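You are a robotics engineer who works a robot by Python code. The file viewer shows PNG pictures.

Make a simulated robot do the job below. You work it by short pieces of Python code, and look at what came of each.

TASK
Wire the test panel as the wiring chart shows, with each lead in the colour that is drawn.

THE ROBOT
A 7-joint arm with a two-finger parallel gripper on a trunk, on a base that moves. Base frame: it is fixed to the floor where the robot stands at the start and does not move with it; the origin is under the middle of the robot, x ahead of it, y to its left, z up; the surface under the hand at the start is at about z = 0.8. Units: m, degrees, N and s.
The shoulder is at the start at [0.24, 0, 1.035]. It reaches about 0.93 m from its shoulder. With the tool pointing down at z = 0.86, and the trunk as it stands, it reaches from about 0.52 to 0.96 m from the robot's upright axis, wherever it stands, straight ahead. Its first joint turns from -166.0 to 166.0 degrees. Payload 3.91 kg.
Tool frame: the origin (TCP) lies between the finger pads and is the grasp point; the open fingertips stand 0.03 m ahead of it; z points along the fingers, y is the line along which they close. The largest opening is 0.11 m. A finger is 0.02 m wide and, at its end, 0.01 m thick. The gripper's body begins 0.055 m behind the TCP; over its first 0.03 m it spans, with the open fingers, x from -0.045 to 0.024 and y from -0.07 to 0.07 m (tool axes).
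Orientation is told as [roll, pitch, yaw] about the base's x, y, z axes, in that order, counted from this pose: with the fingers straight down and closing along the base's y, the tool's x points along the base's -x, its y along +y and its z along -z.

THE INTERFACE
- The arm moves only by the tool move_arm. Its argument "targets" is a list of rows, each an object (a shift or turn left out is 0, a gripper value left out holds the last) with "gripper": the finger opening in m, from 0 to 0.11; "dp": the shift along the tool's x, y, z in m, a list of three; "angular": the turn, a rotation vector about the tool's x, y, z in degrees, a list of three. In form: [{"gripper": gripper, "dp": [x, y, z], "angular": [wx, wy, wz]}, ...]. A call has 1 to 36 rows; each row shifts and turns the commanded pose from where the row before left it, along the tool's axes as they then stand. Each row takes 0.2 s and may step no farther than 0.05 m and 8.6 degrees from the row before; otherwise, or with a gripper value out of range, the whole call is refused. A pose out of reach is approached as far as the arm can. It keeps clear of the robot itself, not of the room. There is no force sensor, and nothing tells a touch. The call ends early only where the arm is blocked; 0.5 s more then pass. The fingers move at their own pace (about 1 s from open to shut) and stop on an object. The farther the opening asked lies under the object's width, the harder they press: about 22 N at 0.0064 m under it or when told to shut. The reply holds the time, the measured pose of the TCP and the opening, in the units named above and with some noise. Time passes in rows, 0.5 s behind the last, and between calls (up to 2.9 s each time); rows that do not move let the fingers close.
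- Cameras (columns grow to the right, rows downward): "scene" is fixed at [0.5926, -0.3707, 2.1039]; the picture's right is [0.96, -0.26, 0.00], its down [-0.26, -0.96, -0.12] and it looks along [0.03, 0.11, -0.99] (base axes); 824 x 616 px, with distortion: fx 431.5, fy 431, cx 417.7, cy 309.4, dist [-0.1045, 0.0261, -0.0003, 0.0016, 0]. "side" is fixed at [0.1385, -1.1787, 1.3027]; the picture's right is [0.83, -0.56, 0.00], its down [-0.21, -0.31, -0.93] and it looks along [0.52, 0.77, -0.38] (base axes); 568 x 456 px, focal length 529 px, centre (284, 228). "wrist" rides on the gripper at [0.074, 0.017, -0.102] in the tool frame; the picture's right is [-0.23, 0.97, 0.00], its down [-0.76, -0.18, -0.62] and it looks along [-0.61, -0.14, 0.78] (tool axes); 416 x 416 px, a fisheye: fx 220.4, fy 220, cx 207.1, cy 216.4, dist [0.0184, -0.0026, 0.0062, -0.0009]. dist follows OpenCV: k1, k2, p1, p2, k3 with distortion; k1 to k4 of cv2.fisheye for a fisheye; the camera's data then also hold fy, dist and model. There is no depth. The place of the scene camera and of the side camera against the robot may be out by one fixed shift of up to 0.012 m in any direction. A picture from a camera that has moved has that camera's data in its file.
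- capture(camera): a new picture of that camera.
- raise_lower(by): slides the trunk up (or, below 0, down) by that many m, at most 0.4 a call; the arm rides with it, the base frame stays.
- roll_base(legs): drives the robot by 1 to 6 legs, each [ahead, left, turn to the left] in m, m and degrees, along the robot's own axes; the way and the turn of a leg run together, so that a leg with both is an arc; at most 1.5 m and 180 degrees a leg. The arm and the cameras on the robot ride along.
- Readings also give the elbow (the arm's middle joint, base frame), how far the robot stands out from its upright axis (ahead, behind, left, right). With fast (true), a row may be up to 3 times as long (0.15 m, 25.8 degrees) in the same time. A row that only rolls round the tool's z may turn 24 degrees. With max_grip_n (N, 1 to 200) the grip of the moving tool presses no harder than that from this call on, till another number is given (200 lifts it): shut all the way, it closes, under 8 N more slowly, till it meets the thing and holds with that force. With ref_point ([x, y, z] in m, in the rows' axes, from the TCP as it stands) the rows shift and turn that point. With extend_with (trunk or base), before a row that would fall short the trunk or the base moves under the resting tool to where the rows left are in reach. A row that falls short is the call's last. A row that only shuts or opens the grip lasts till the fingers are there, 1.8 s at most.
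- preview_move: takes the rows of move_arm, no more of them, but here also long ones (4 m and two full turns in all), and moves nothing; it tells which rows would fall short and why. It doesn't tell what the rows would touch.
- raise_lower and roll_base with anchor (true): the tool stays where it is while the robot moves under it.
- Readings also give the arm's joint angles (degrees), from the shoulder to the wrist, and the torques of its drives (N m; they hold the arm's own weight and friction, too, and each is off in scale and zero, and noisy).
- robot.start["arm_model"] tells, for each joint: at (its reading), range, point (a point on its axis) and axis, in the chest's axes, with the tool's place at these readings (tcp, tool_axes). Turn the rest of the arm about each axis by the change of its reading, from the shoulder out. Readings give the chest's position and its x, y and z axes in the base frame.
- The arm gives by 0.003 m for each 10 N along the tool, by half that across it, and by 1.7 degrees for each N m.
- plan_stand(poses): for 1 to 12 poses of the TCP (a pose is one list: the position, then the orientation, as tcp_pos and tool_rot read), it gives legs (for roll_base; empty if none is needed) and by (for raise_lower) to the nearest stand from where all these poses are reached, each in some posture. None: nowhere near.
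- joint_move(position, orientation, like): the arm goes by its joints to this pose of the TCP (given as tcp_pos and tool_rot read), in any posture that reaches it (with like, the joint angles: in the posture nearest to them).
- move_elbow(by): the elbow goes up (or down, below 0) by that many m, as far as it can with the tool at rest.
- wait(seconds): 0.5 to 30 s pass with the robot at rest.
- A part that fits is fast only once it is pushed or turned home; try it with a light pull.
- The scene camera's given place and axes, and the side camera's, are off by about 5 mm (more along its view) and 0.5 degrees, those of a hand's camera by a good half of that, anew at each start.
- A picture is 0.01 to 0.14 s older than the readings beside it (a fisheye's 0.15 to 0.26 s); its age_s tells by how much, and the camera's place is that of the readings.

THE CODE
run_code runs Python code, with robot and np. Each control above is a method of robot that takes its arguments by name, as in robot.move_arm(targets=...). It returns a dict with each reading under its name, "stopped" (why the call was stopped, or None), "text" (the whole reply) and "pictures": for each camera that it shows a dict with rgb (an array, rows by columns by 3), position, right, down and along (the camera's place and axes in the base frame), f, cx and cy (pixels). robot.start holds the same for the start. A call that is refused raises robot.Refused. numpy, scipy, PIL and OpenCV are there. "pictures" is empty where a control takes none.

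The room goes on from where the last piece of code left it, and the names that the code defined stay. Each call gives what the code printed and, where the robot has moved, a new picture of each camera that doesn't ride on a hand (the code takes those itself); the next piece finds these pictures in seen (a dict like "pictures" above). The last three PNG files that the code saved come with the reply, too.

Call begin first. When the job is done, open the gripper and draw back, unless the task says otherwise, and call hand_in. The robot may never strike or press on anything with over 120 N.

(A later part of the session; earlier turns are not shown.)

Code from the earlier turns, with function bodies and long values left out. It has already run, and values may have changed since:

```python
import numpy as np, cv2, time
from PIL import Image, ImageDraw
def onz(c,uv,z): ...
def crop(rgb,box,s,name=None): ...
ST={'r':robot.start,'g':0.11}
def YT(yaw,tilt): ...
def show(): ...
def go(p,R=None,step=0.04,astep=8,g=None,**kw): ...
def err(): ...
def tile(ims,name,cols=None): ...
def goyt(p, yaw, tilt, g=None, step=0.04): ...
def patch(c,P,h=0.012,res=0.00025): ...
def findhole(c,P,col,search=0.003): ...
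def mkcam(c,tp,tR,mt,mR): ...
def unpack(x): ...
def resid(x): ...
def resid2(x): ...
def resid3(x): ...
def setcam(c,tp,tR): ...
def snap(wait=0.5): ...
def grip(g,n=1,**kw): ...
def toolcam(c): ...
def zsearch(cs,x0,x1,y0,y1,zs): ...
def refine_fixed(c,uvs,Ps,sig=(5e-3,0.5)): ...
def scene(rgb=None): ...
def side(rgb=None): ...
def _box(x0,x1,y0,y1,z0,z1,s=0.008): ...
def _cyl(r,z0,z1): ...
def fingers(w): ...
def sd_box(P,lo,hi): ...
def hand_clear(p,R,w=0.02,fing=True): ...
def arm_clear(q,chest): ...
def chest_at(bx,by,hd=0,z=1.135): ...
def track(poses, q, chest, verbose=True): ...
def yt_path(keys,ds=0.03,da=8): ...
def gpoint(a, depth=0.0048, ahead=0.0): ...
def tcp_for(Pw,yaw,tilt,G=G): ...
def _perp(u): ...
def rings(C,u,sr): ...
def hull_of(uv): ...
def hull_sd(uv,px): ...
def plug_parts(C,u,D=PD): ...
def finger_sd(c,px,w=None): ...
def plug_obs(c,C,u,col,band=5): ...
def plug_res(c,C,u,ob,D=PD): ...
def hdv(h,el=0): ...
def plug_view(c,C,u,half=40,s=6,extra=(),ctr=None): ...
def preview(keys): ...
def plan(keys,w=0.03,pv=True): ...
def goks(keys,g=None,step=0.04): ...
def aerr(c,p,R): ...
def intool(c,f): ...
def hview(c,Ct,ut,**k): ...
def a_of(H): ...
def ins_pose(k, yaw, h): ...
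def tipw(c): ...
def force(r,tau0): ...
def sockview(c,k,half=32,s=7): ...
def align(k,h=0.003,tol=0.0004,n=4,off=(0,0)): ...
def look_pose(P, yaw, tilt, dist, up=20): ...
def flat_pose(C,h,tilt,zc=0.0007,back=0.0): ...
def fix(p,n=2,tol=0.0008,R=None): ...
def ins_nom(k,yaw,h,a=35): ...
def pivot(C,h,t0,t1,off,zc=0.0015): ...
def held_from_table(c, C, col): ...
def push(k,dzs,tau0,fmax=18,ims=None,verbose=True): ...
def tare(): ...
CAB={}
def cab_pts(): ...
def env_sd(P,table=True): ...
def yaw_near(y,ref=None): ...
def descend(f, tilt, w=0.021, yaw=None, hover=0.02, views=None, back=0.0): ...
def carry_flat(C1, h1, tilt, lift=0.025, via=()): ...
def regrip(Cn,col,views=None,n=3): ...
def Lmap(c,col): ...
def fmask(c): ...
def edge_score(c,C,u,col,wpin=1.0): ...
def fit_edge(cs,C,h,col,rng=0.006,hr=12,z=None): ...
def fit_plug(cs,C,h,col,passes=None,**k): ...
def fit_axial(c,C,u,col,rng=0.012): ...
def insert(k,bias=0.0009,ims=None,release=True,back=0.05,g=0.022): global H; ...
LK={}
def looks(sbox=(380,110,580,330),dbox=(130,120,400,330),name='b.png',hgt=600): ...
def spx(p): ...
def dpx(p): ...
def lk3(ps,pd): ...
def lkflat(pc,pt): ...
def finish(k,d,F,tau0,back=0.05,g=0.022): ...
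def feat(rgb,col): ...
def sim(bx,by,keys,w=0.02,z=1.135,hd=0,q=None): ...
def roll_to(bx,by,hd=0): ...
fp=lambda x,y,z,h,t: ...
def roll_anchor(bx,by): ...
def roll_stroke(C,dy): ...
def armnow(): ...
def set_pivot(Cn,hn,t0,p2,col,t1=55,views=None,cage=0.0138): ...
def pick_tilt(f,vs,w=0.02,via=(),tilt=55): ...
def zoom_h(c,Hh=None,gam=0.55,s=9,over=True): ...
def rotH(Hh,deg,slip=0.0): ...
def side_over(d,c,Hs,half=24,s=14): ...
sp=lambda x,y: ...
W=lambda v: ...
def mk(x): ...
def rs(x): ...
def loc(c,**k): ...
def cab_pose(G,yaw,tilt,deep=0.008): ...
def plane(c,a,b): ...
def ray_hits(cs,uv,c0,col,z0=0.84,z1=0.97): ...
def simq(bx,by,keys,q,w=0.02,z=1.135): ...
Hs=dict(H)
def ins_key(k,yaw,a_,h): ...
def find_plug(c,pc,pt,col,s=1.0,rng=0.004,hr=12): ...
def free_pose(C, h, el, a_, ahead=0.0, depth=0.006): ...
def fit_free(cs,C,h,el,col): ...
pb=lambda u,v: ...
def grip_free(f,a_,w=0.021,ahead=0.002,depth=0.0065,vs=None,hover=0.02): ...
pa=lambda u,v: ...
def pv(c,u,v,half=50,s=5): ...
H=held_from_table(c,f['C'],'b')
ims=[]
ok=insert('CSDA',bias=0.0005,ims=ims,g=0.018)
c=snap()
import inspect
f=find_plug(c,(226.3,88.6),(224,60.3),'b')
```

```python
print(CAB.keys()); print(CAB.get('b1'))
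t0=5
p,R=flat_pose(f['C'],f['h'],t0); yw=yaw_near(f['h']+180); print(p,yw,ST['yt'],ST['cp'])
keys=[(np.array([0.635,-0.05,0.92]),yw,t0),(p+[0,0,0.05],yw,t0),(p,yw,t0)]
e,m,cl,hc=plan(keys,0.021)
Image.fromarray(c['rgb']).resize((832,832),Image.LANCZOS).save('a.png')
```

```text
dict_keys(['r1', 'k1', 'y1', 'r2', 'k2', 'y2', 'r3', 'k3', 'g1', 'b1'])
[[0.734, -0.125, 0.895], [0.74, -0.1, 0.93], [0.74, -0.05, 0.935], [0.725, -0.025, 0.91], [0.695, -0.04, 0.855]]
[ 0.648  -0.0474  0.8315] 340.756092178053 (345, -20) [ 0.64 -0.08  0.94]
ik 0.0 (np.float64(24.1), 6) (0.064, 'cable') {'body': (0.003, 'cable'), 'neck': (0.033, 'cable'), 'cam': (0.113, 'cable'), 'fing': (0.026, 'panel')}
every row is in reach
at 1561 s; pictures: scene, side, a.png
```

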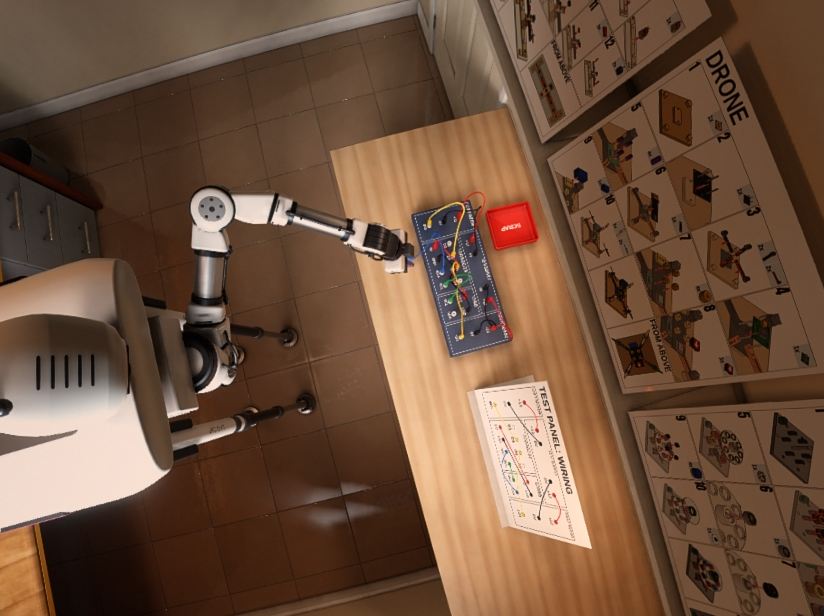

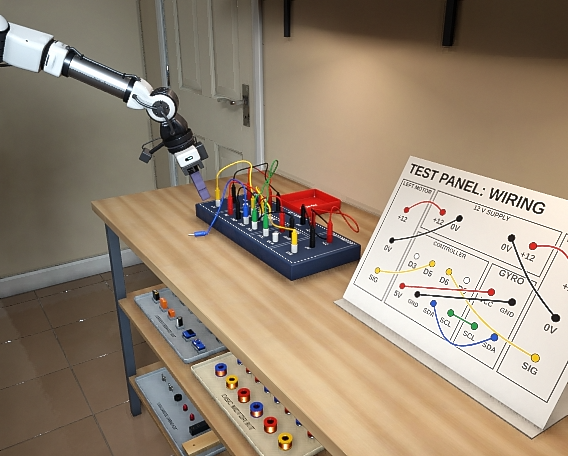

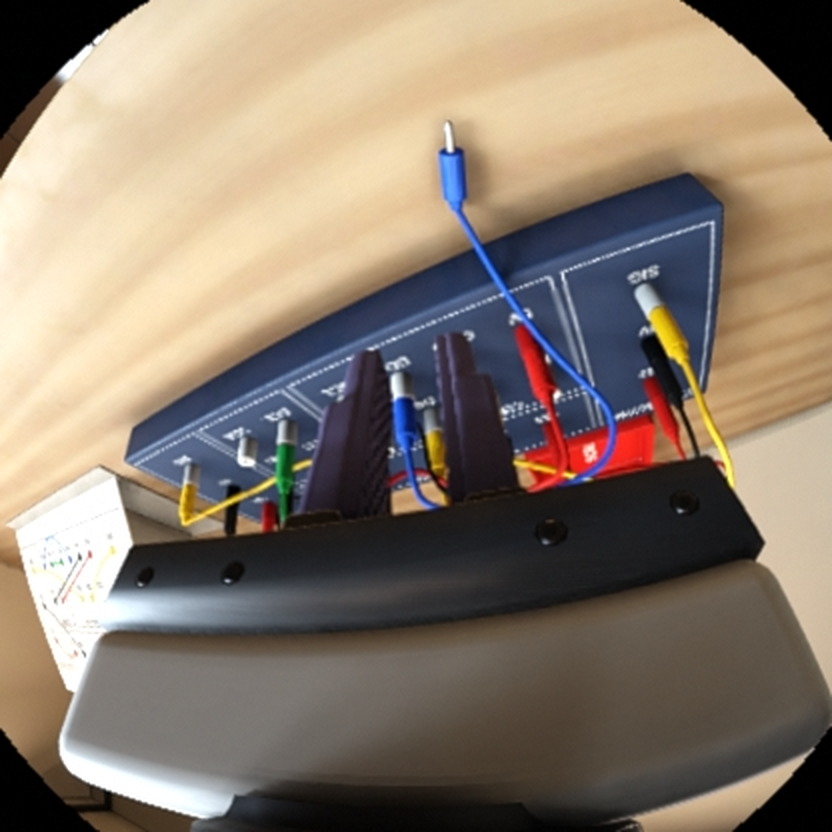

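```python
goks(keys[:2],g=0.021,step=0.03)
vs=[]
f,c=descend(f,t0,views=vs)
print(f)
grip(0.0); c=snap(); print(c['w'])
vs.append(plug_view(c,f['C'],f['u']))
tile(vs,'a.png')
looks((330,150,560,400),(130,130,370,310))
```

```text
hover fit [ 0.6455 -0.0465  0.8055] 161.5 -0.83
corner z 0.8003 err [ 0.4 -1.1 -0.4]
{'C': array([ 0.6455, -0.0465,  0.8055]), 'h': 161.47782183525308, 'u': array([-0.9482,  0.3177,  0.    ]), 'rms': -0.830371708869934, 'col': 'b'}
0.0107
at 1568 s; pictures: scene, side, a.png, b.png
```

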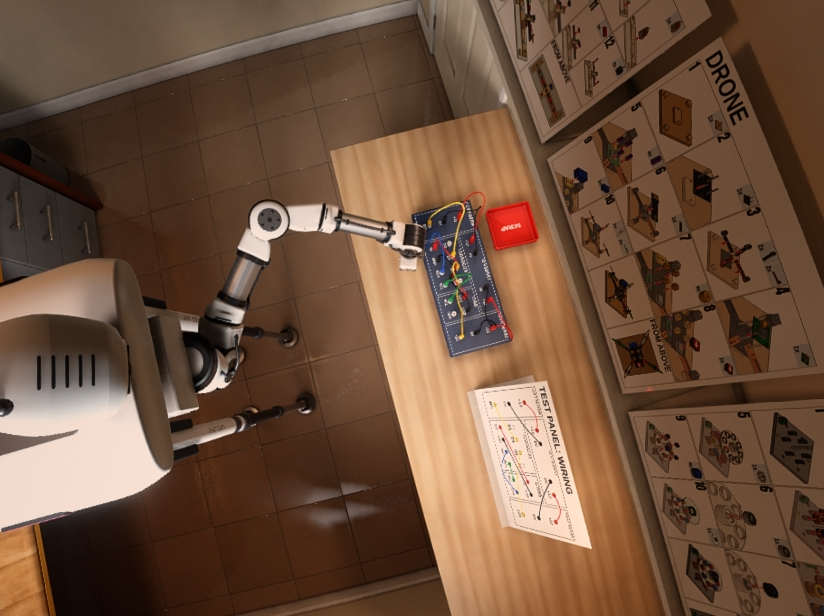

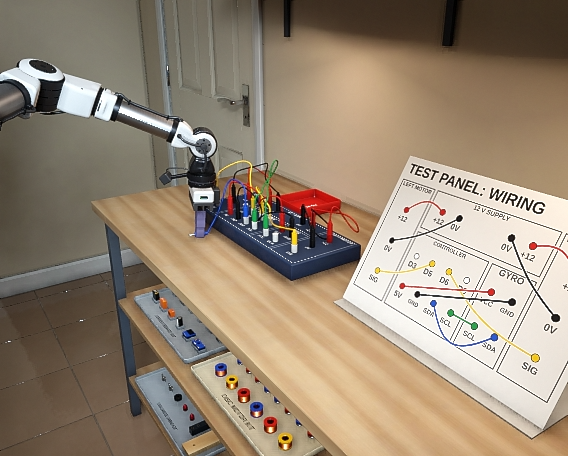

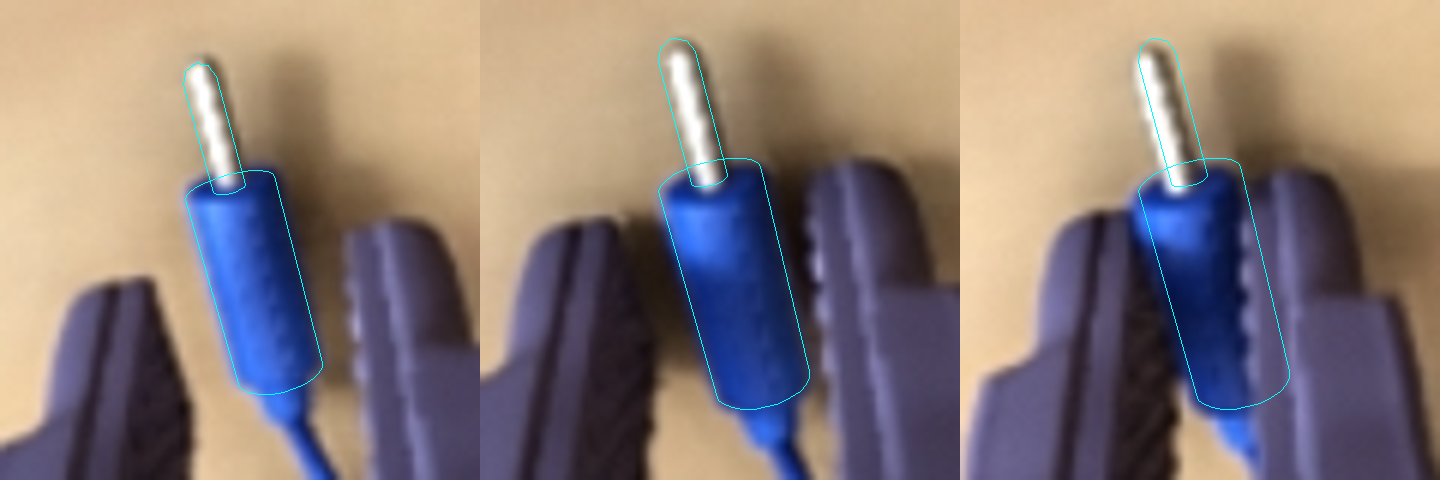

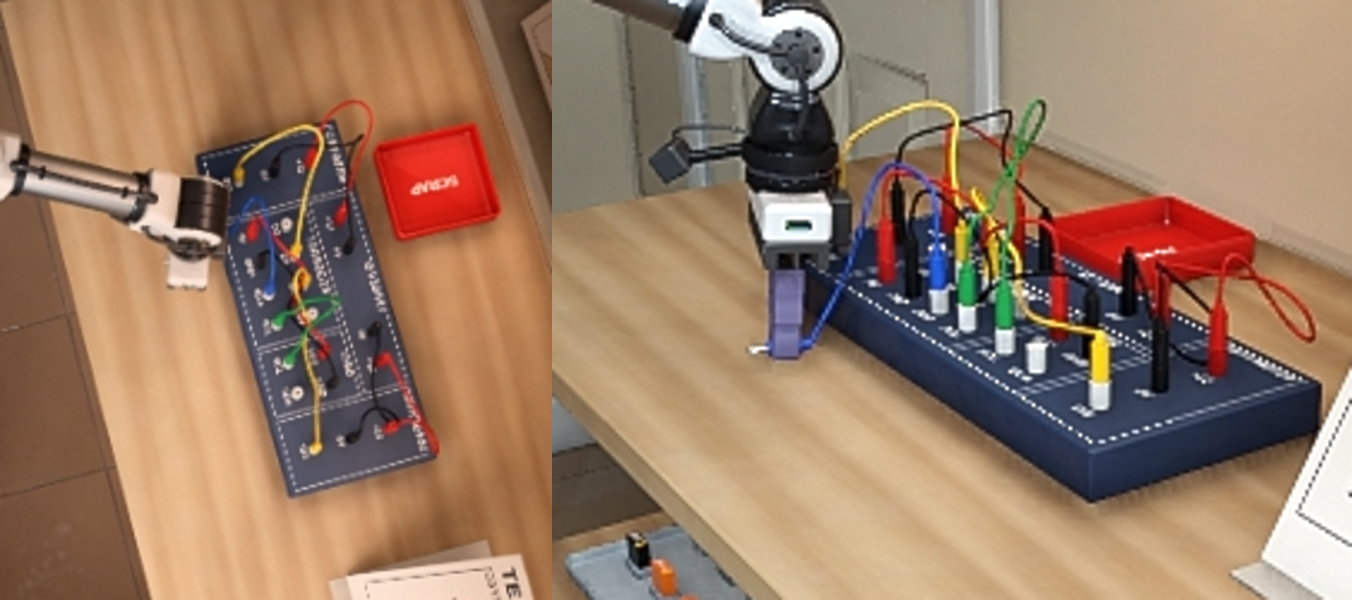

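```python
Ct=c['R'].T@(f['C']-c['P']); print(Ct)
b1=CAB.pop('b1')
p0=ST['cp'].copy(); yw0=ST['yt'][0]
keys=[(p0+[-0.005,0,0.04],yw0,5),(np.array([0.615,-0.06,0.925]),yw0+5,5),(np.array([0.60,-0.10,0.925]),yw0+15,5)]
e,m,cl,hc=plan(keys,0.011)
goks(keys,step=0.015); c=snap(); print(c['w'])
looks((330,150,560,400),(130,130,370,310))
```

```text
[-0.0001  0.0009  0.0257]
ik 0.0 (np.float64(24.2), 6) (0.097, 'cable') {'body': (0.03, 'posts'), 'neck': (0.057, 'cable'), 'cam': (0.139, 'cable'), 'fing': (0.034, 'panel')}
every row is in reach
0.0106
at 1572 s; pictures: scene, side, b.png
```

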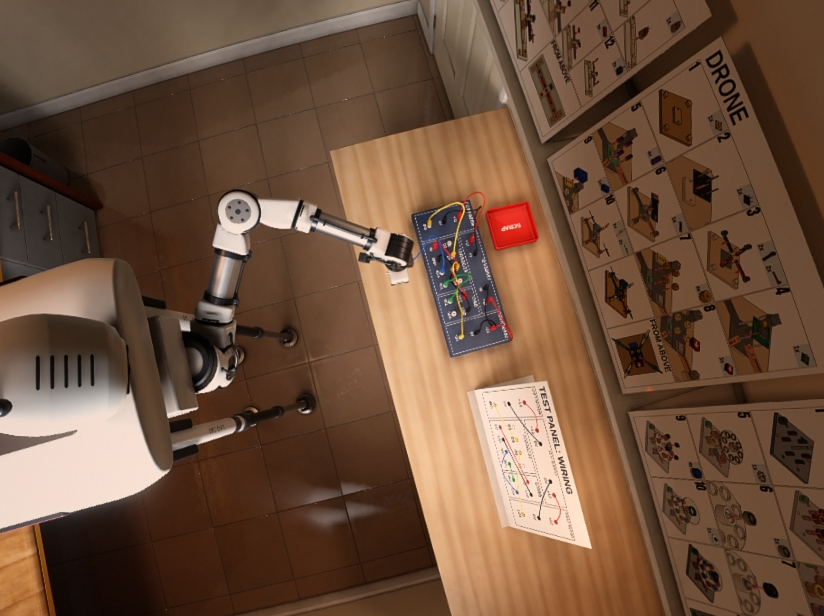

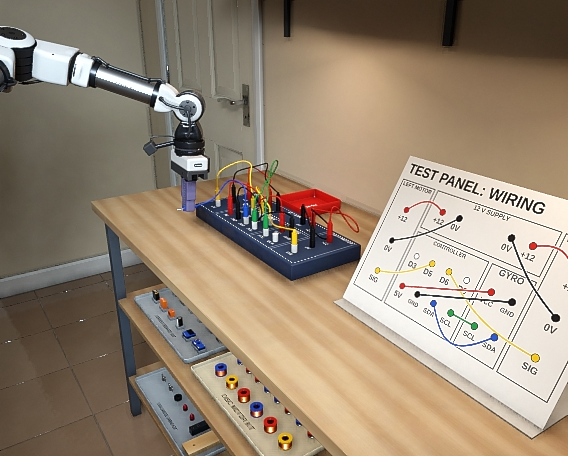

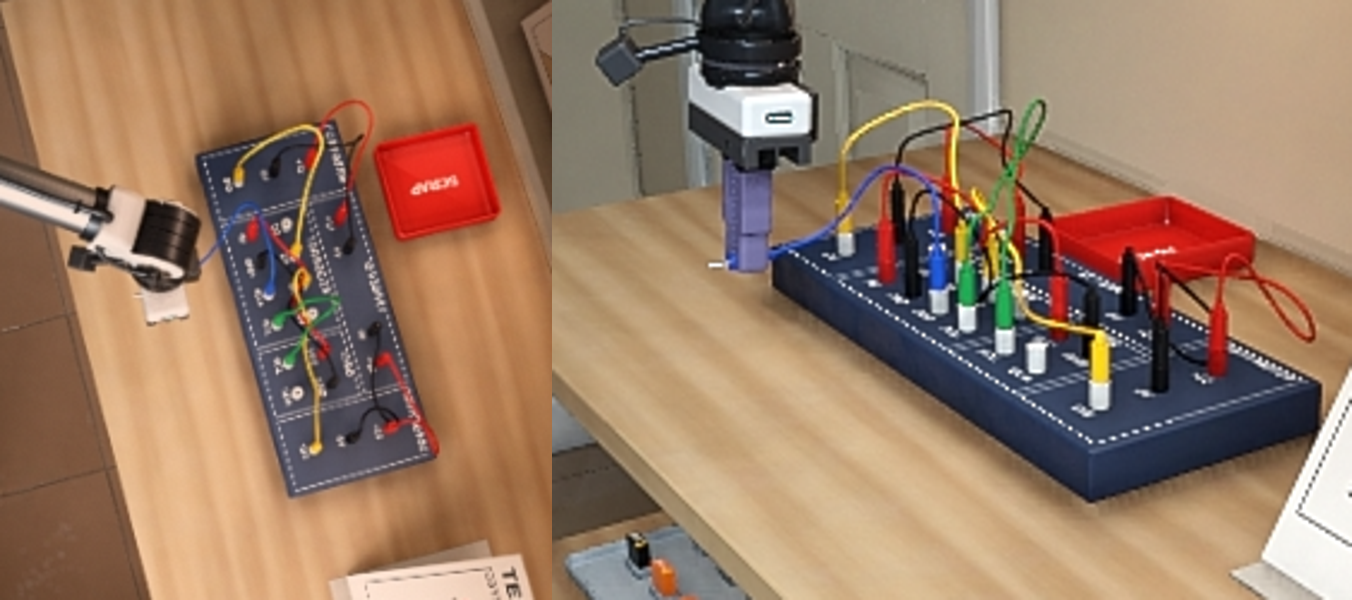

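```python
keys=[(np.array([0.595,-0.14,0.95]),370,5),(np.array([0.59,-0.19,0.945]),385,5)]
e,m,cl,hc=plan(keys,0.011)
goks(keys,step=0.012); c=snap(); print(c['w'])
looks((330,150,560,400),(130,130,370,310))
```

```text
ik 0.0 (np.float64(25.3), 6) (0.171, 'cable') {'body': (0.11, 'cable'), 'neck': (0.149, 'cable'), 'cam': (0.232, 'table'), 'fing': (0.109, 'panel')}
every row is in reach
0.0106
at 1575 s; pictures: scene, side, b.png
```

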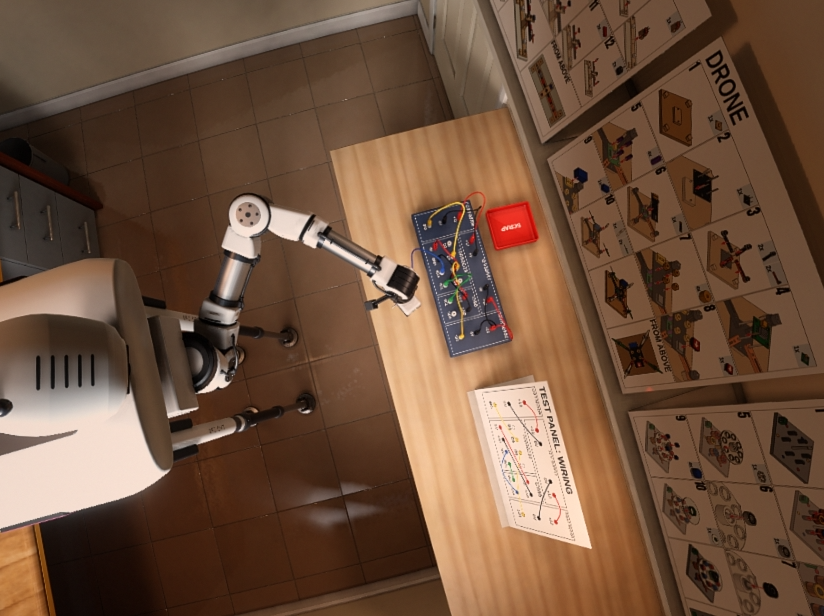

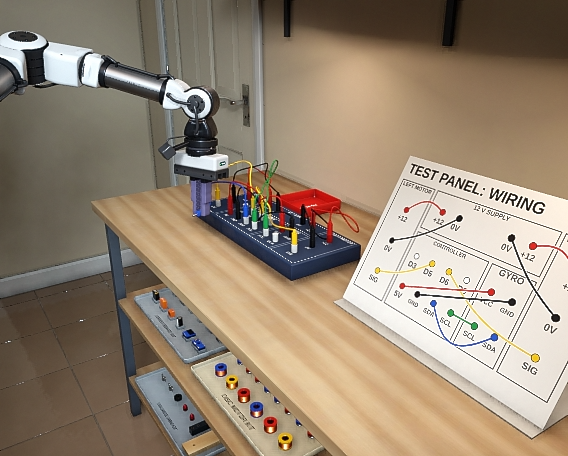

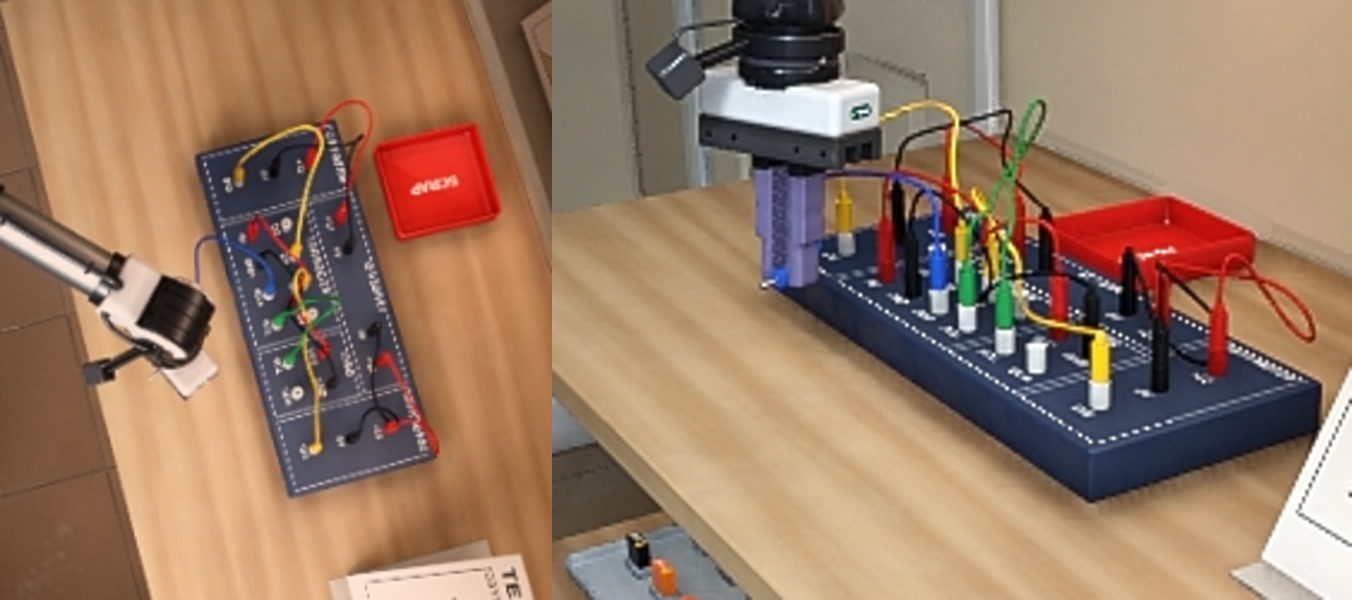

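```python
hn=220; t1=5; Cn=np.array([0.585,-0.22,0.810])
pn=Cn-YT(hn+180,t1)@Ct
keys=[(pn+[0,0,0.05],hn+180,t1),(pn,hn+180,t1)]
e,m,cl,hc=plan(keys,0.011)
goks(keys[:1],step=0.015); goks(keys[1:],step=0.008); c=snap(); print(c['w'],c['P'])
v1=Image.fromarray(c['rgb']).resize((624,624),Image.LANCZOS)
grip(0.024)
goks([(pn+[0,0,0.02],hn+180,t1)],step=0.008); goks([(pn+[-0.005,-0.005,0.055],hn+180,t1)],step=0.012); c=snap()
v2=Image.fromarray(c['rgb']).resize((624,624),Image.LANCZOS)
tile([v1,v2],'a.png')
looks((330,150,560,400),(130,130,370,310))
```

```text
ik 0.0 (np.float64(27.7), 2) (0.125, 'cable') {'body': (0.051, 'panel'), 'neck': (0.102, 'posts'), 'cam': (0.13, 'table'), 'fing': (0.084, 'panel')}
every row is in reach
0.0106 [ 0.5869 -0.2175  0.8355]
at 1582 s; pictures: scene, side, a.png, b.png
```

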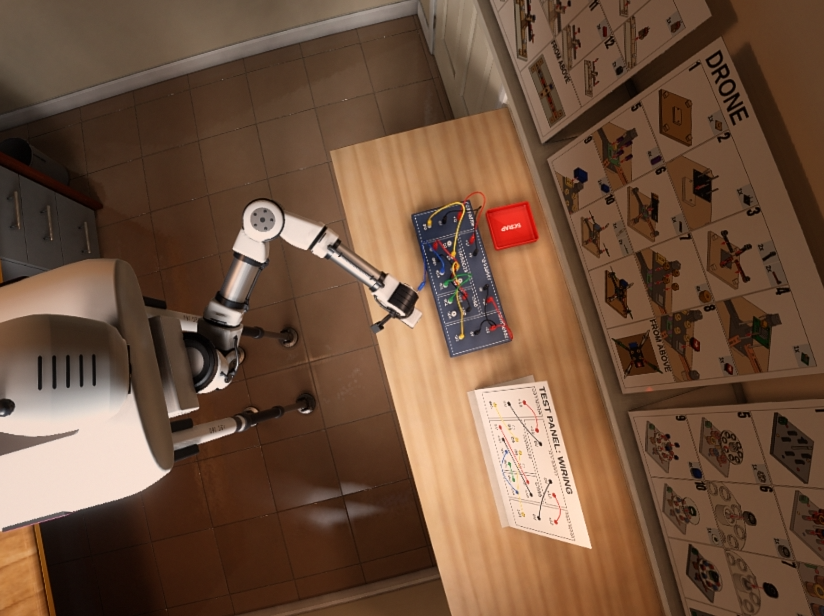

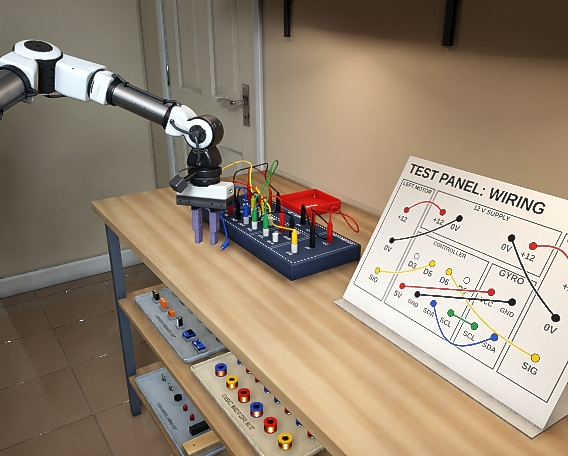

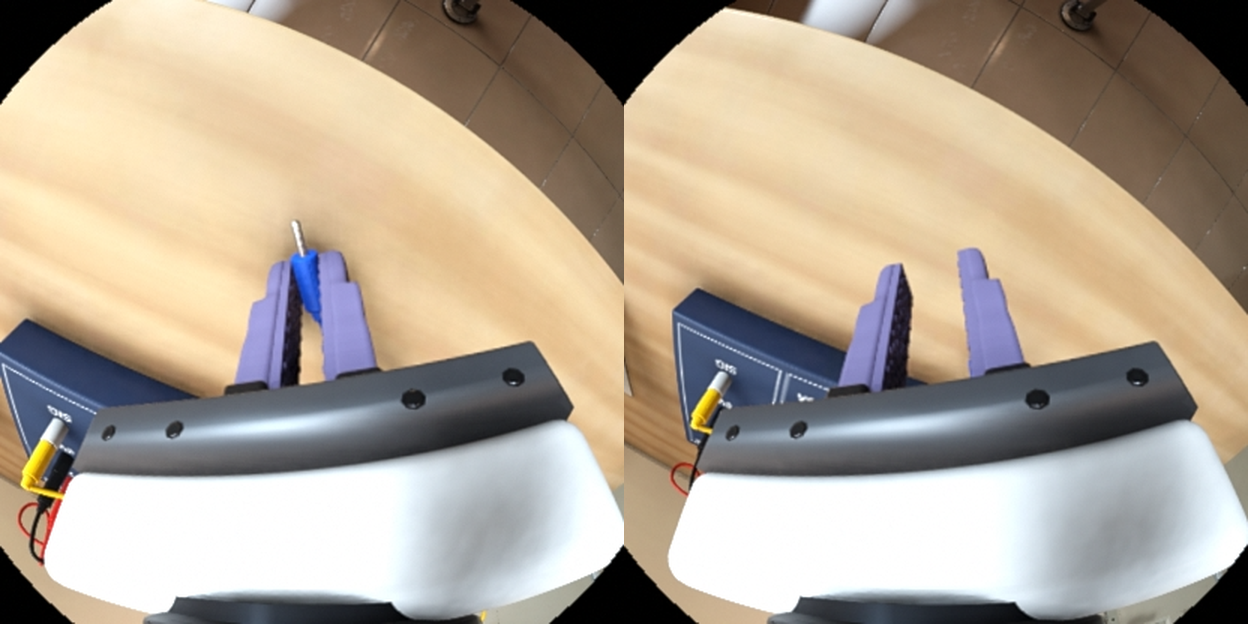

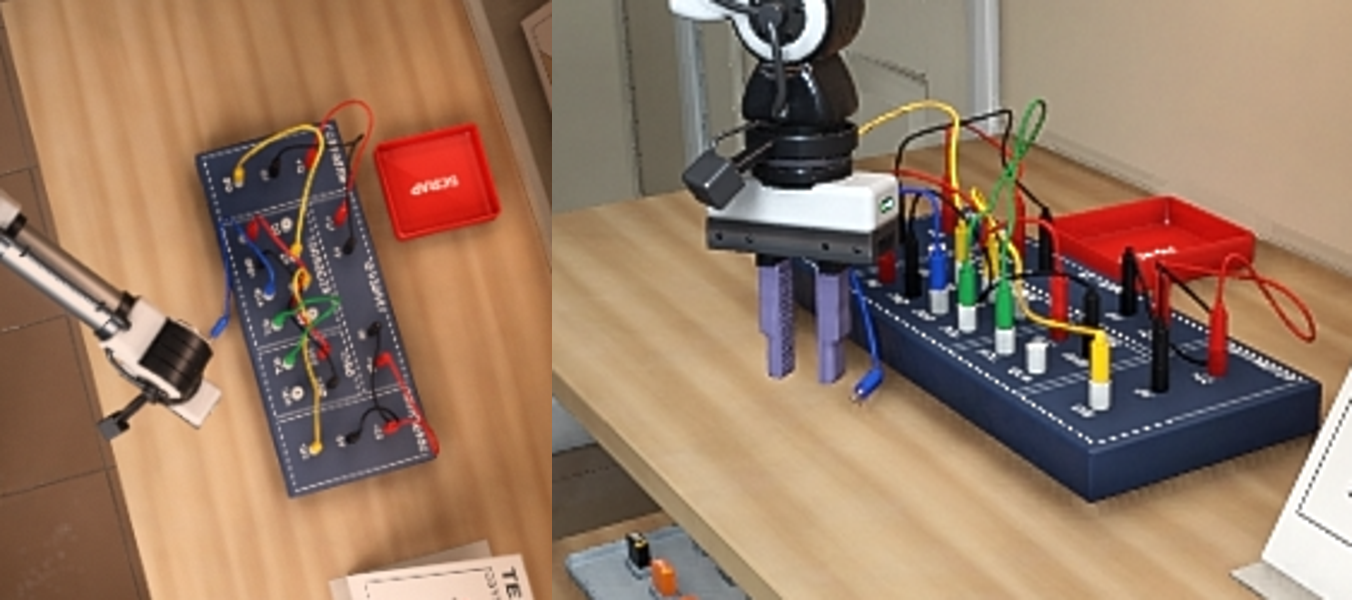

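```python
s=LK['s']; 
px=np.array([[330+219/LK['ks'],150+327/LK['ks']]]); print(onz(s,px,0.808))
keys=[(np.array([0.59,-0.21,0.93]),400,0),(np.array([0.635,-0.175,0.92]),400,-12)]
e,m,cl,hc=plan(keys,0.021)
goks(keys,g=0.021,step=0.03); c1=snap()
Image.fromarray(c1['rgb']).resize((1040,1040),Image.LANCZOS).save('a.png')
```

```text
[[ 0.6661 -0.1446  0.808 ]]
ik 0.0 (np.float64(27.7), 2) (0.162, 'cable') {'body': (0.068, 'cable'), 'neck': (0.13, 'cable'), 'cam': (0.188, 'table'), 'fing': (0.061, 'panel')}
every row is in reach
at 1585 s; pictures: scene, side, a.png
```

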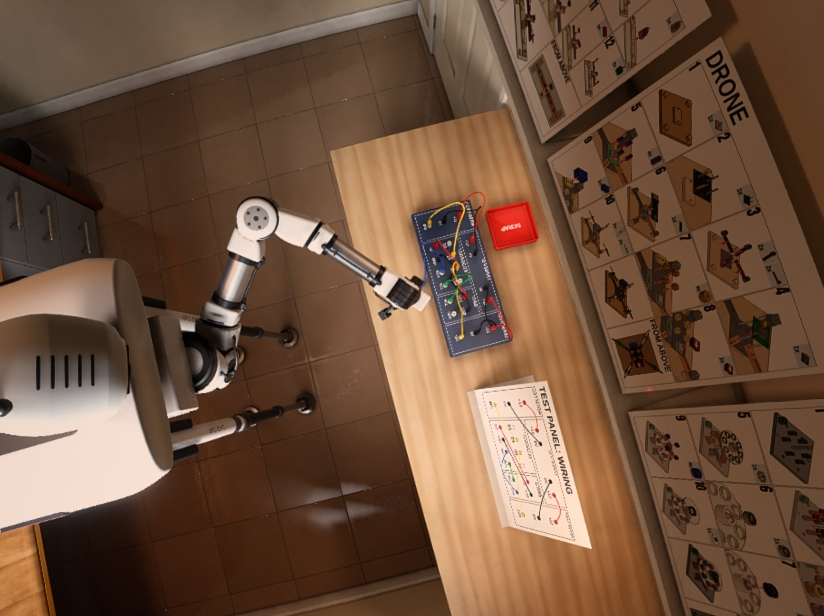

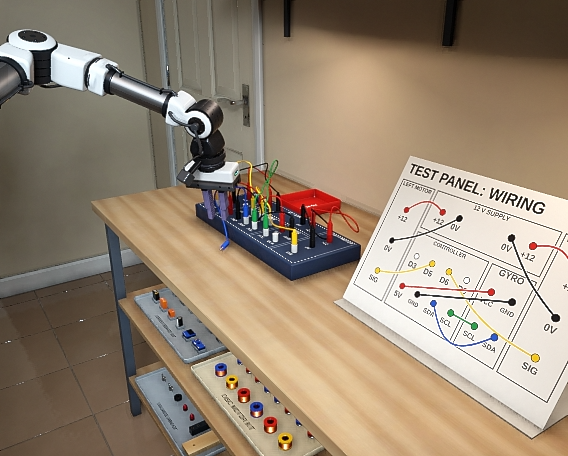

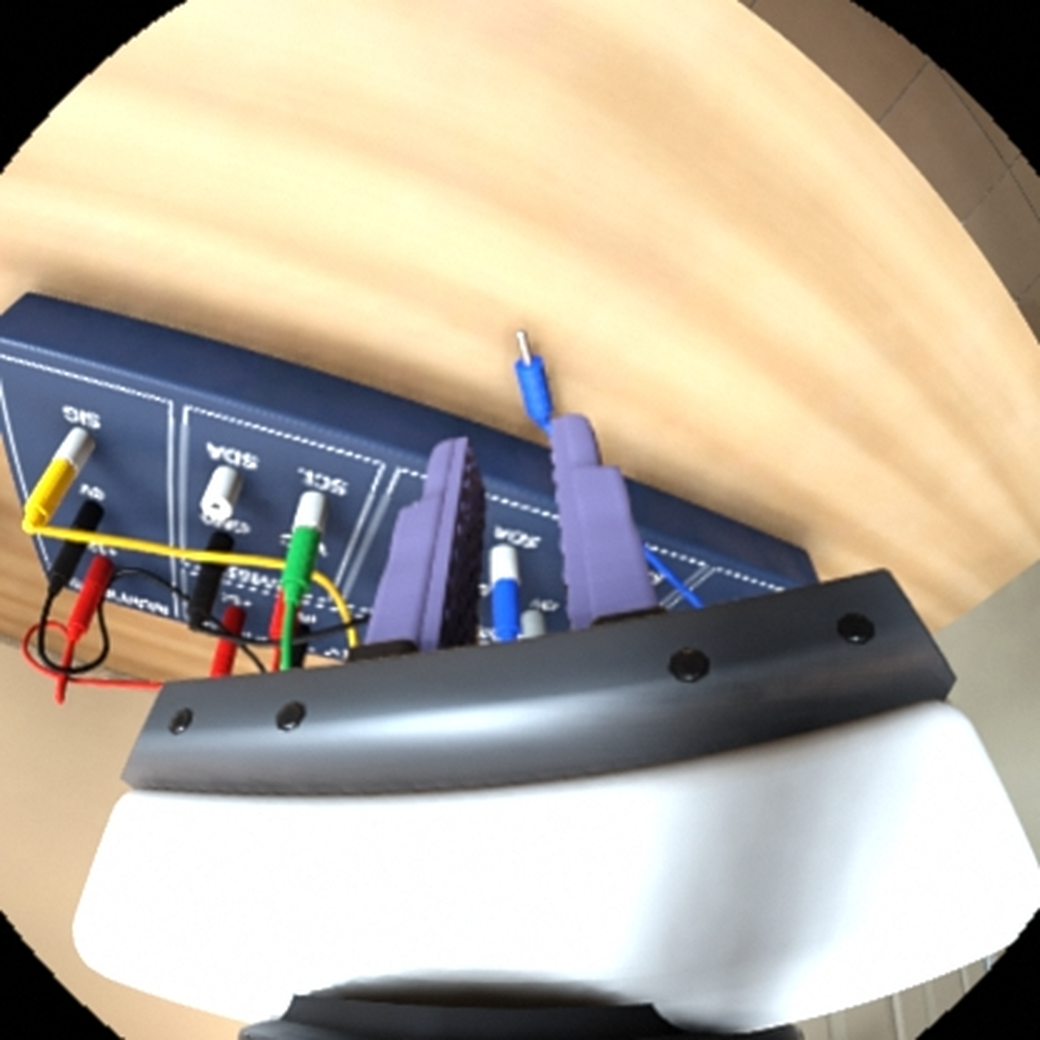

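```python
f=find_plug(c1,(533,385),(521,333),'b',s=2.5)
keys=[(np.array([0.63,-0.16,0.92]),350,-20),(np.array([0.64,-0.135,0.895]),320,-35)]
e,m,cl,hc=plan(keys,0.021)
```

```text
guess [ 0.6639 -0.145   0.8055] -141.8 fit [ 0.6652 -0.1439  0.8055] -140.4 -0.7
ik 0.0 (np.float64(27.5), 2) (0.167, 'cable') {'body': (0.072, 'cable'), 'neck': (0.135, 'cable'), 'cam': (0.117, 'table'), 'fing': (0.04, 'panel')}
every row is in reach
at 1585 s; pictures: scene, side
```

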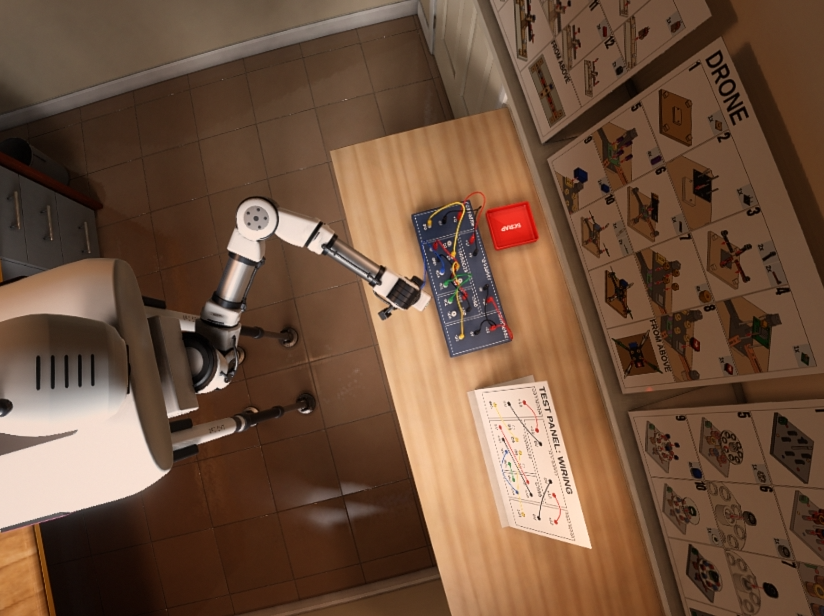

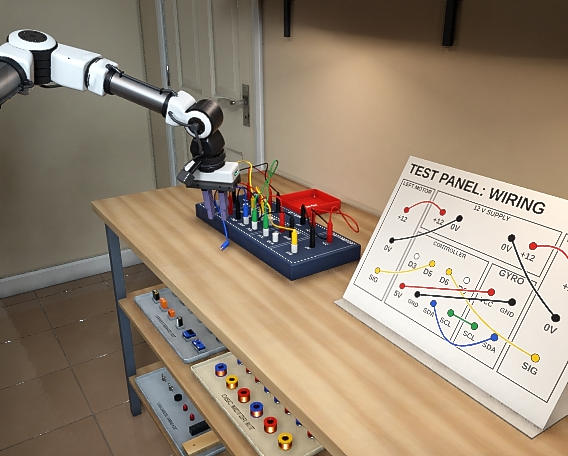

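```python
keys=[(np.array([0.62,-0.16,0.925]),350,-20),(np.array([0.635,-0.135,0.90]),320,-35)]
goks(keys,g=0.03,step=0.03); c2=snap()
f=fit_free([c1,c2],f['C'],f['h']%360,0,'b'); print(f)
Image.fromarray(c2['rgb']).resize((1040,1040),Image.LANCZOS).save('a.png')
tile([plug_view(c_,f['C'],f['u']) for c_ in (c1,c2)],'a1.png')
```

```text
{'C': array([ 0.6643, -0.1445,  0.8069]), 'h': np.float64(219.38345342131302), 'el': np.float64(1.8872313101985405), 'u': array([-0.7725, -0.6342,  0.0329]), 'rms': np.float64(-0.66879459887743), 'col': 'b'}
at 1588 s; pictures: scene, side, a.png, a1.png
```

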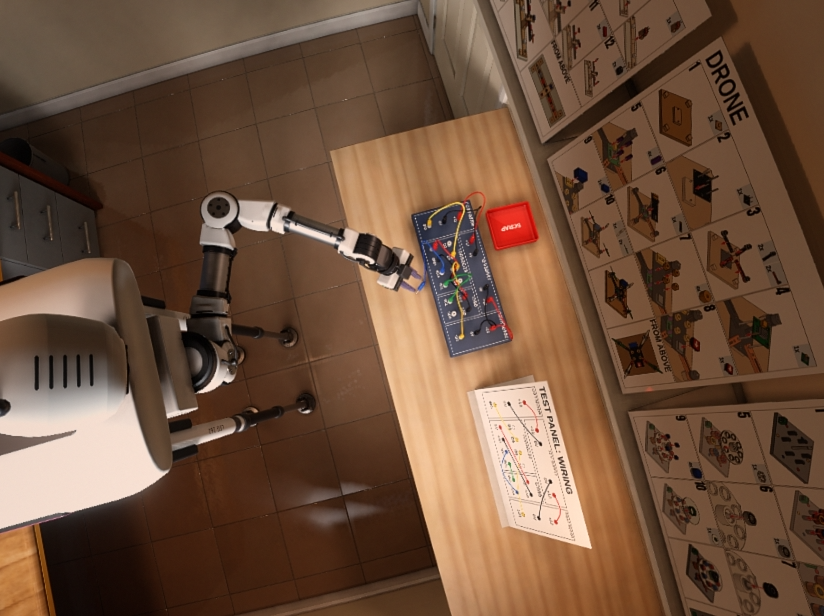

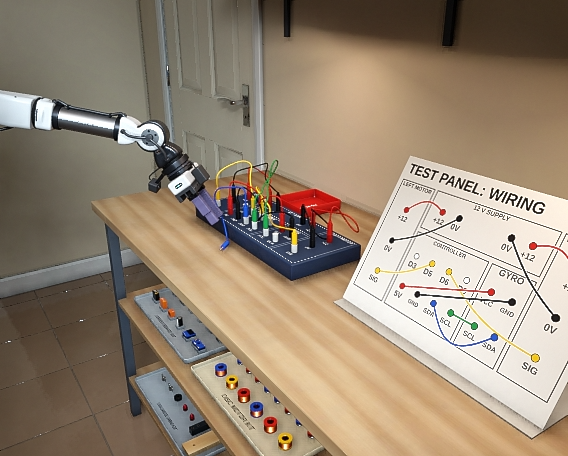

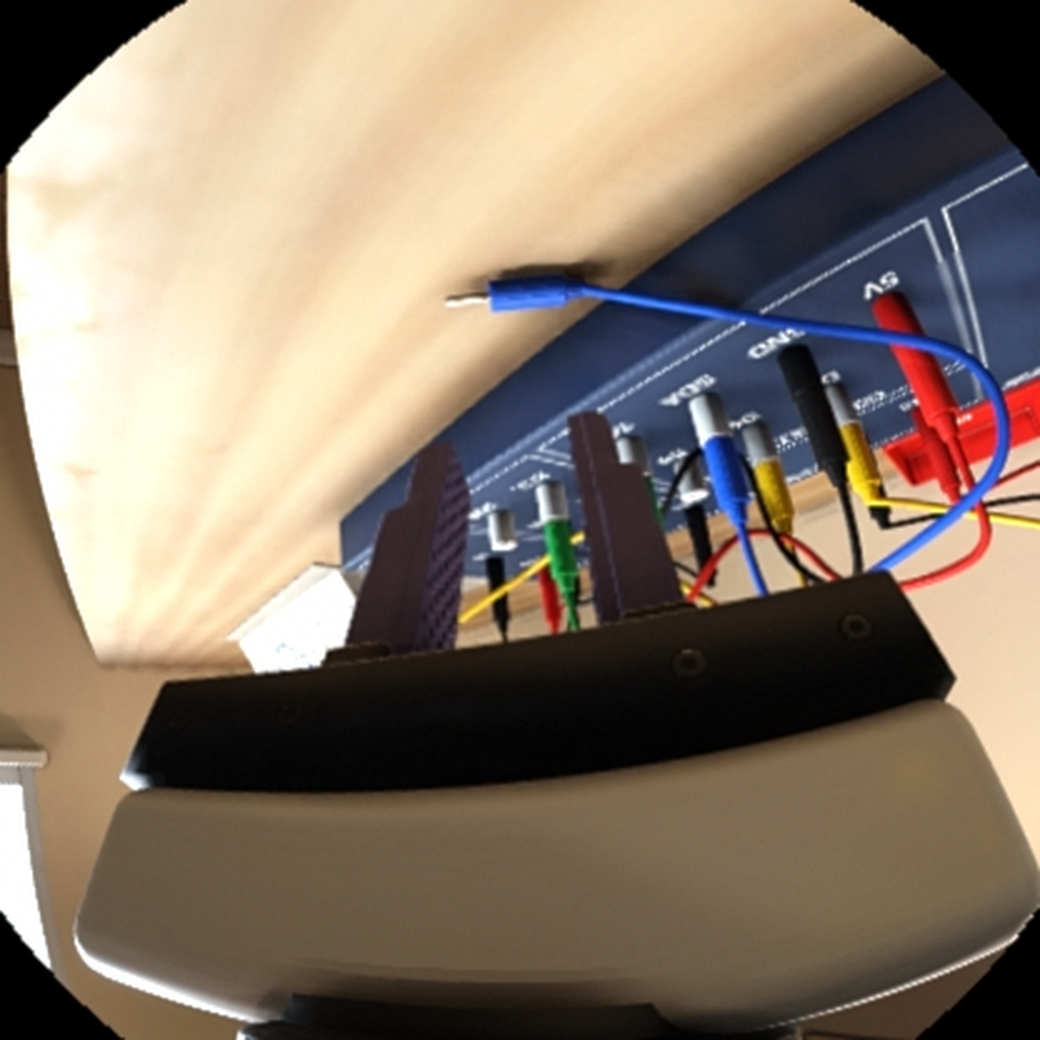

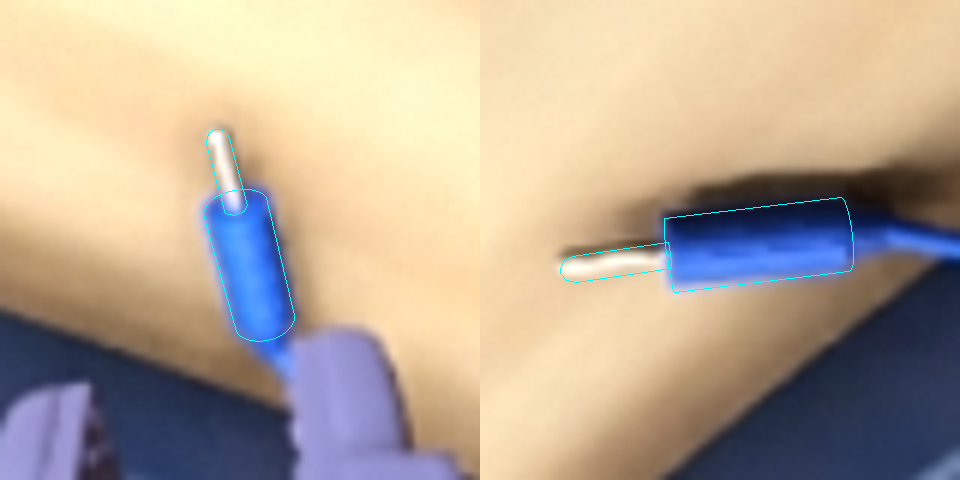

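```python
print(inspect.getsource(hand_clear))
Hs=H
for a_ in (55,60,65,68,72,76,80):
    p,R,t=free_pose(np.r_[f['C'][:2],0.8055],f['h'],0,a_,0.004,0.0052)
    hc=hand_clear(p,R,0.019)
    Ct_,u_=gpoint(a_,0.0052,0.004); H={'C':Ct_,'u':u_}
    p1,R1=ins_pose('GSDA',360,-0.017)
    print(a_,'pick',hc,'\n   ins',p1,hand_clear(p1,R1,0.011))
H=Hs
for x in (0.60,0.62,0.63,0.64,0.65):
  for h in (180,200,220,240,260):
    p,R,t=free_pose(np.array([x,-0.15,0.8055]),h,0,60,0.004,0.0052); hc=hand_clear(p,R,0.019); print(x,h,min(hc.values()))
```

```text
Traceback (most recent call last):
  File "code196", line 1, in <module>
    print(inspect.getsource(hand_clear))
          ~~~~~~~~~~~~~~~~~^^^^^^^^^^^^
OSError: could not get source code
at 1588 s; pictures: none, as the robot has not moved
```

```python
Hs=H
for a_ in (55,60,65,68,72,76,80):
    p,R,t=free_pose(np.r_[f['C'][:2],0.8055],f['h'],0,a_,0.004,0.0052)
    hc=hand_clear(p,R,0.019)
    Ct_,u_=gpoint(a_,0.0052,0.004); H={'C':Ct_,'u':u_}
    p1,R1=ins_pose('GSDA',360,-0.017)
    print(a_,'pick',hc,'\n   ins',p1,hand_clear(p1,R1,0.011))
H=Hs
for x in (0.60,0.62,0.63,0.64,0.65):
  o=[]
  for h in (180,200,220,240,260):
    p,R,t=free_pose(np.array([x,-0.15,0.8055]),h,0,60,0.004,0.0052); hc=hand_clear(p,R,0.019); o.append((h,min(hc.values())))
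  print(x,o)
```

```text
55 pick {'body': (-0.005, 'posts'), 'neck': (0.001, 'cable'), 'cam': (0.076, 'cable'), 'fing': (-0.007, 'panel')} 
   ins [ 0.7089 -0.2562  0.8825] {'body': (0.061, 'cable'), 'neck': (0.109, 'table'), 'cam': (0.06, 'table'), 'fing': (0.002, 'posts')}
60 pick {'body': (-0.005, 'posts'), 'neck': (0.002, 'cable'), 'cam': (0.083, 'cable'), 'fing': (-0.005, 'panel')} 
   ins [ 0.7082 -0.2562  0.8798] {'body': (0.064, 'panel'), 'neck': (0.096, 'table'), 'cam': (0.044, 'table'), 'fing': (0.001, 'posts')}
65 pick {'body': (-0.004, 'posts'), 'neck': (0.003, 'cable'), 'cam': (0.09, 'cable'), 'fing': (-0.003, 'panel')} 
   ins [ 0.7077 -0.2562  0.8771] {'body': (0.059, 'panel'), 'neck': (0.083, 'table'), 'cam': (0.028, 'table'), 'fing': (-0.0, 'posts')}
68 pick {'body': (-0.005, 'posts'), 'neck': (0.003, 'cable'), 'cam': (0.094, 'cable'), 'fing': (-0.002, 'panel')} 
   ins [ 0.7076 -0.2562  0.8755] {'body': (0.056, 'panel'), 'neck': (0.075, 'table'), 'cam': (0.018, 'table'), 'fing': (-0.001, 'posts')}
72 pick {'body': (-0.005, 'posts'), 'neck': (0.012, 'cable'), 'cam': (0.101, 'cable'), 'fing': (0.0, 'panel')} 
   ins [ 0.7075 -0.2562  0.8733] {'body': (0.052, 'panel'), 'neck': (0.064, 'table'), 'cam': (0.006, 'table'), 'fing': (-0.001, 'posts')}
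76 pick {'body': (-0.003, 'posts'), 'neck': (0.022, 'cable'), 'cam': (0.106, 'posts'), 'fing': (0.002, 'panel')} 
   ins [ 0.7076 -0.2562  0.8711] {'body': (0.048, 'panel'), 'neck': (0.054, 'table'), 'cam': (-0.006, 'table'), 'fing': (-0.001, 'posts')}
80 pick {'body': (-0.003, 'posts'), 'neck': (0.032, 'cable'), 'cam': (0.112, 'posts'), 'fing': (0.004, 'panel')} 
   ins [ 0.7079 -0.2562  0.8689] {'body': (0.045, 'panel'), 'neck': (0.044, 'table'), 'cam': (-0.017, 'table'), 'fing': (-0.001, 'posts')}
0.6 [(180, (0.022, 'panel')), (200, (0.015, 'posts')), (220, (0.013, 'posts')), (240, (0.016, 'panel')), (260, (0.019, 'panel'))]
0.62 [(180, (0.01, 'posts')), (200, (-0.001, 'posts')), (220, (0.0, 'posts')), (240, (0.009, 'posts')), (260, (0.016, 'panel'))]
0.63 [(180, (0.001, 'posts')), (200, (-0.003, 'posts')), (220, (-0.003, 'posts')), (240, (0.001, 'posts')), (260, (0.015, 'posts'))]
0.64 [(180, (-0.005, 'posts')), (200, (-0.005, 'posts')), (220, (-0.004, 'posts')), (240, (-0.005, 'posts')), (260, (0.005, 'posts'))]
0.65 [(180, (-0.006, 'posts')), (200, (-0.004, 'posts')), (220, (-0.003, 'posts')), (240, (-0.005, 'posts')), (260, (-0.005, 'posts'))]
at 1588 s; pictures: none, as the robot has not moved
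```

```python
Cf=np.r_[f['C'][:2],0.8055]
for t in (5,-5,-10,-15,-20,-25,-30):
    p,R=flat_pose(Cf,f['h'],t); print(t,p,hand_clear(p,R,0.019))
```

```text
5 [ 0.6654 -0.1435  0.8315] {'body': (-0.003, 'posts'), 'neck': (0.036, 'cable'), 'cam': (0.115, 'posts'), 'fing': (0.003, 'panel')}
-5 [ 0.6631 -0.1454  0.8315] {'body': (-0.001, 'posts'), 'neck': (0.05, 'cable'), 'cam': (0.111, 'table'), 'fing': (0.006, 'panel')}
-10 [ 0.6619 -0.1464  0.832 ] {'body': (0.004, 'posts'), 'neck': (0.058, 'cable'), 'cam': (0.103, 'table'), 'fing': (0.006, 'panel')}
-15 [ 0.6608 -0.1474  0.8323] {'body': (0.011, 'posts'), 'neck': (0.066, 'cable'), 'cam': (0.094, 'table'), 'fing': (0.005, 'panel')}
-20 [ 0.6596 -0.1483  0.8323] {'body': (0.019, 'posts'), 'neck': (0.075, 'cable'), 'cam': (0.085, 'table'), 'fing': (0.005, 'panel')}
-25 [ 0.6584 -0.1493  0.8321] {'body': (0.025, 'posts'), 'neck': (0.083, 'cable'), 'cam': (0.075, 'table'), 'fing': (0.004, 'panel')}
-30 [ 0.6571 -0.1503  0.8317] {'body': (0.026, 'posts'), 'neck': (0.088, 'posts'), 'cam': (0.064, 'table'), 'fing': (0.004, 'panel')}
at 1588 s; pictures: none, as the robot has not moved
```

```python
t0=-20; f['C']=Cf; f['u']=hdv(f['h'])
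p,R=flat_pose(f['C'],f['h'],t0); yw=yaw_near(f['h']+180); print(yw)
keys=[(np.array([0.625,-0.17,0.915]),370,-25),(p+[-0.005,-0.005,0.05],yw,t0),(p+[0,0,0.02],yw,t0),(p,yw,t0)]
e,m,cl,hc=plan(keys,0.019)
goks(keys[:2],g=0.019,step=0.03)
vs=[]
f,c=descend(f,t0,w=0.019,views=vs)
print(f)
grip(0.0); c=snap(); print(c['w'])
vs.append(plug_view(c,f['C'],f['u']))
tile(vs,'a.png')
looks((330,150,560,400),(130,130,370,310))
```

```text
399.383453421313
ik 0.0 (np.float64(27.1), 4) (0.113, 'cable') {'body': (0.019, 'posts'), 'neck': (0.075, 'cable'), 'cam': (0.085, 'table'), 'fing': (0.005, 'panel')}
every row is in reach
hover fit [ 0.6641 -0.1438  0.8055] 219.3 -0.86
corner z 0.8009 err [0.8 0.4 0.2]
{'C': array([ 0.6641, -0.1438,  0.8055]), 'h': 219.26934282540122, 'u': array([-0.7742, -0.633 ,  0.    ]), 'rms': -0.8577493688464165, 'col': 'b'}
0.0106
at 1597 s; pictures: scene, side, a.png, b.png
```

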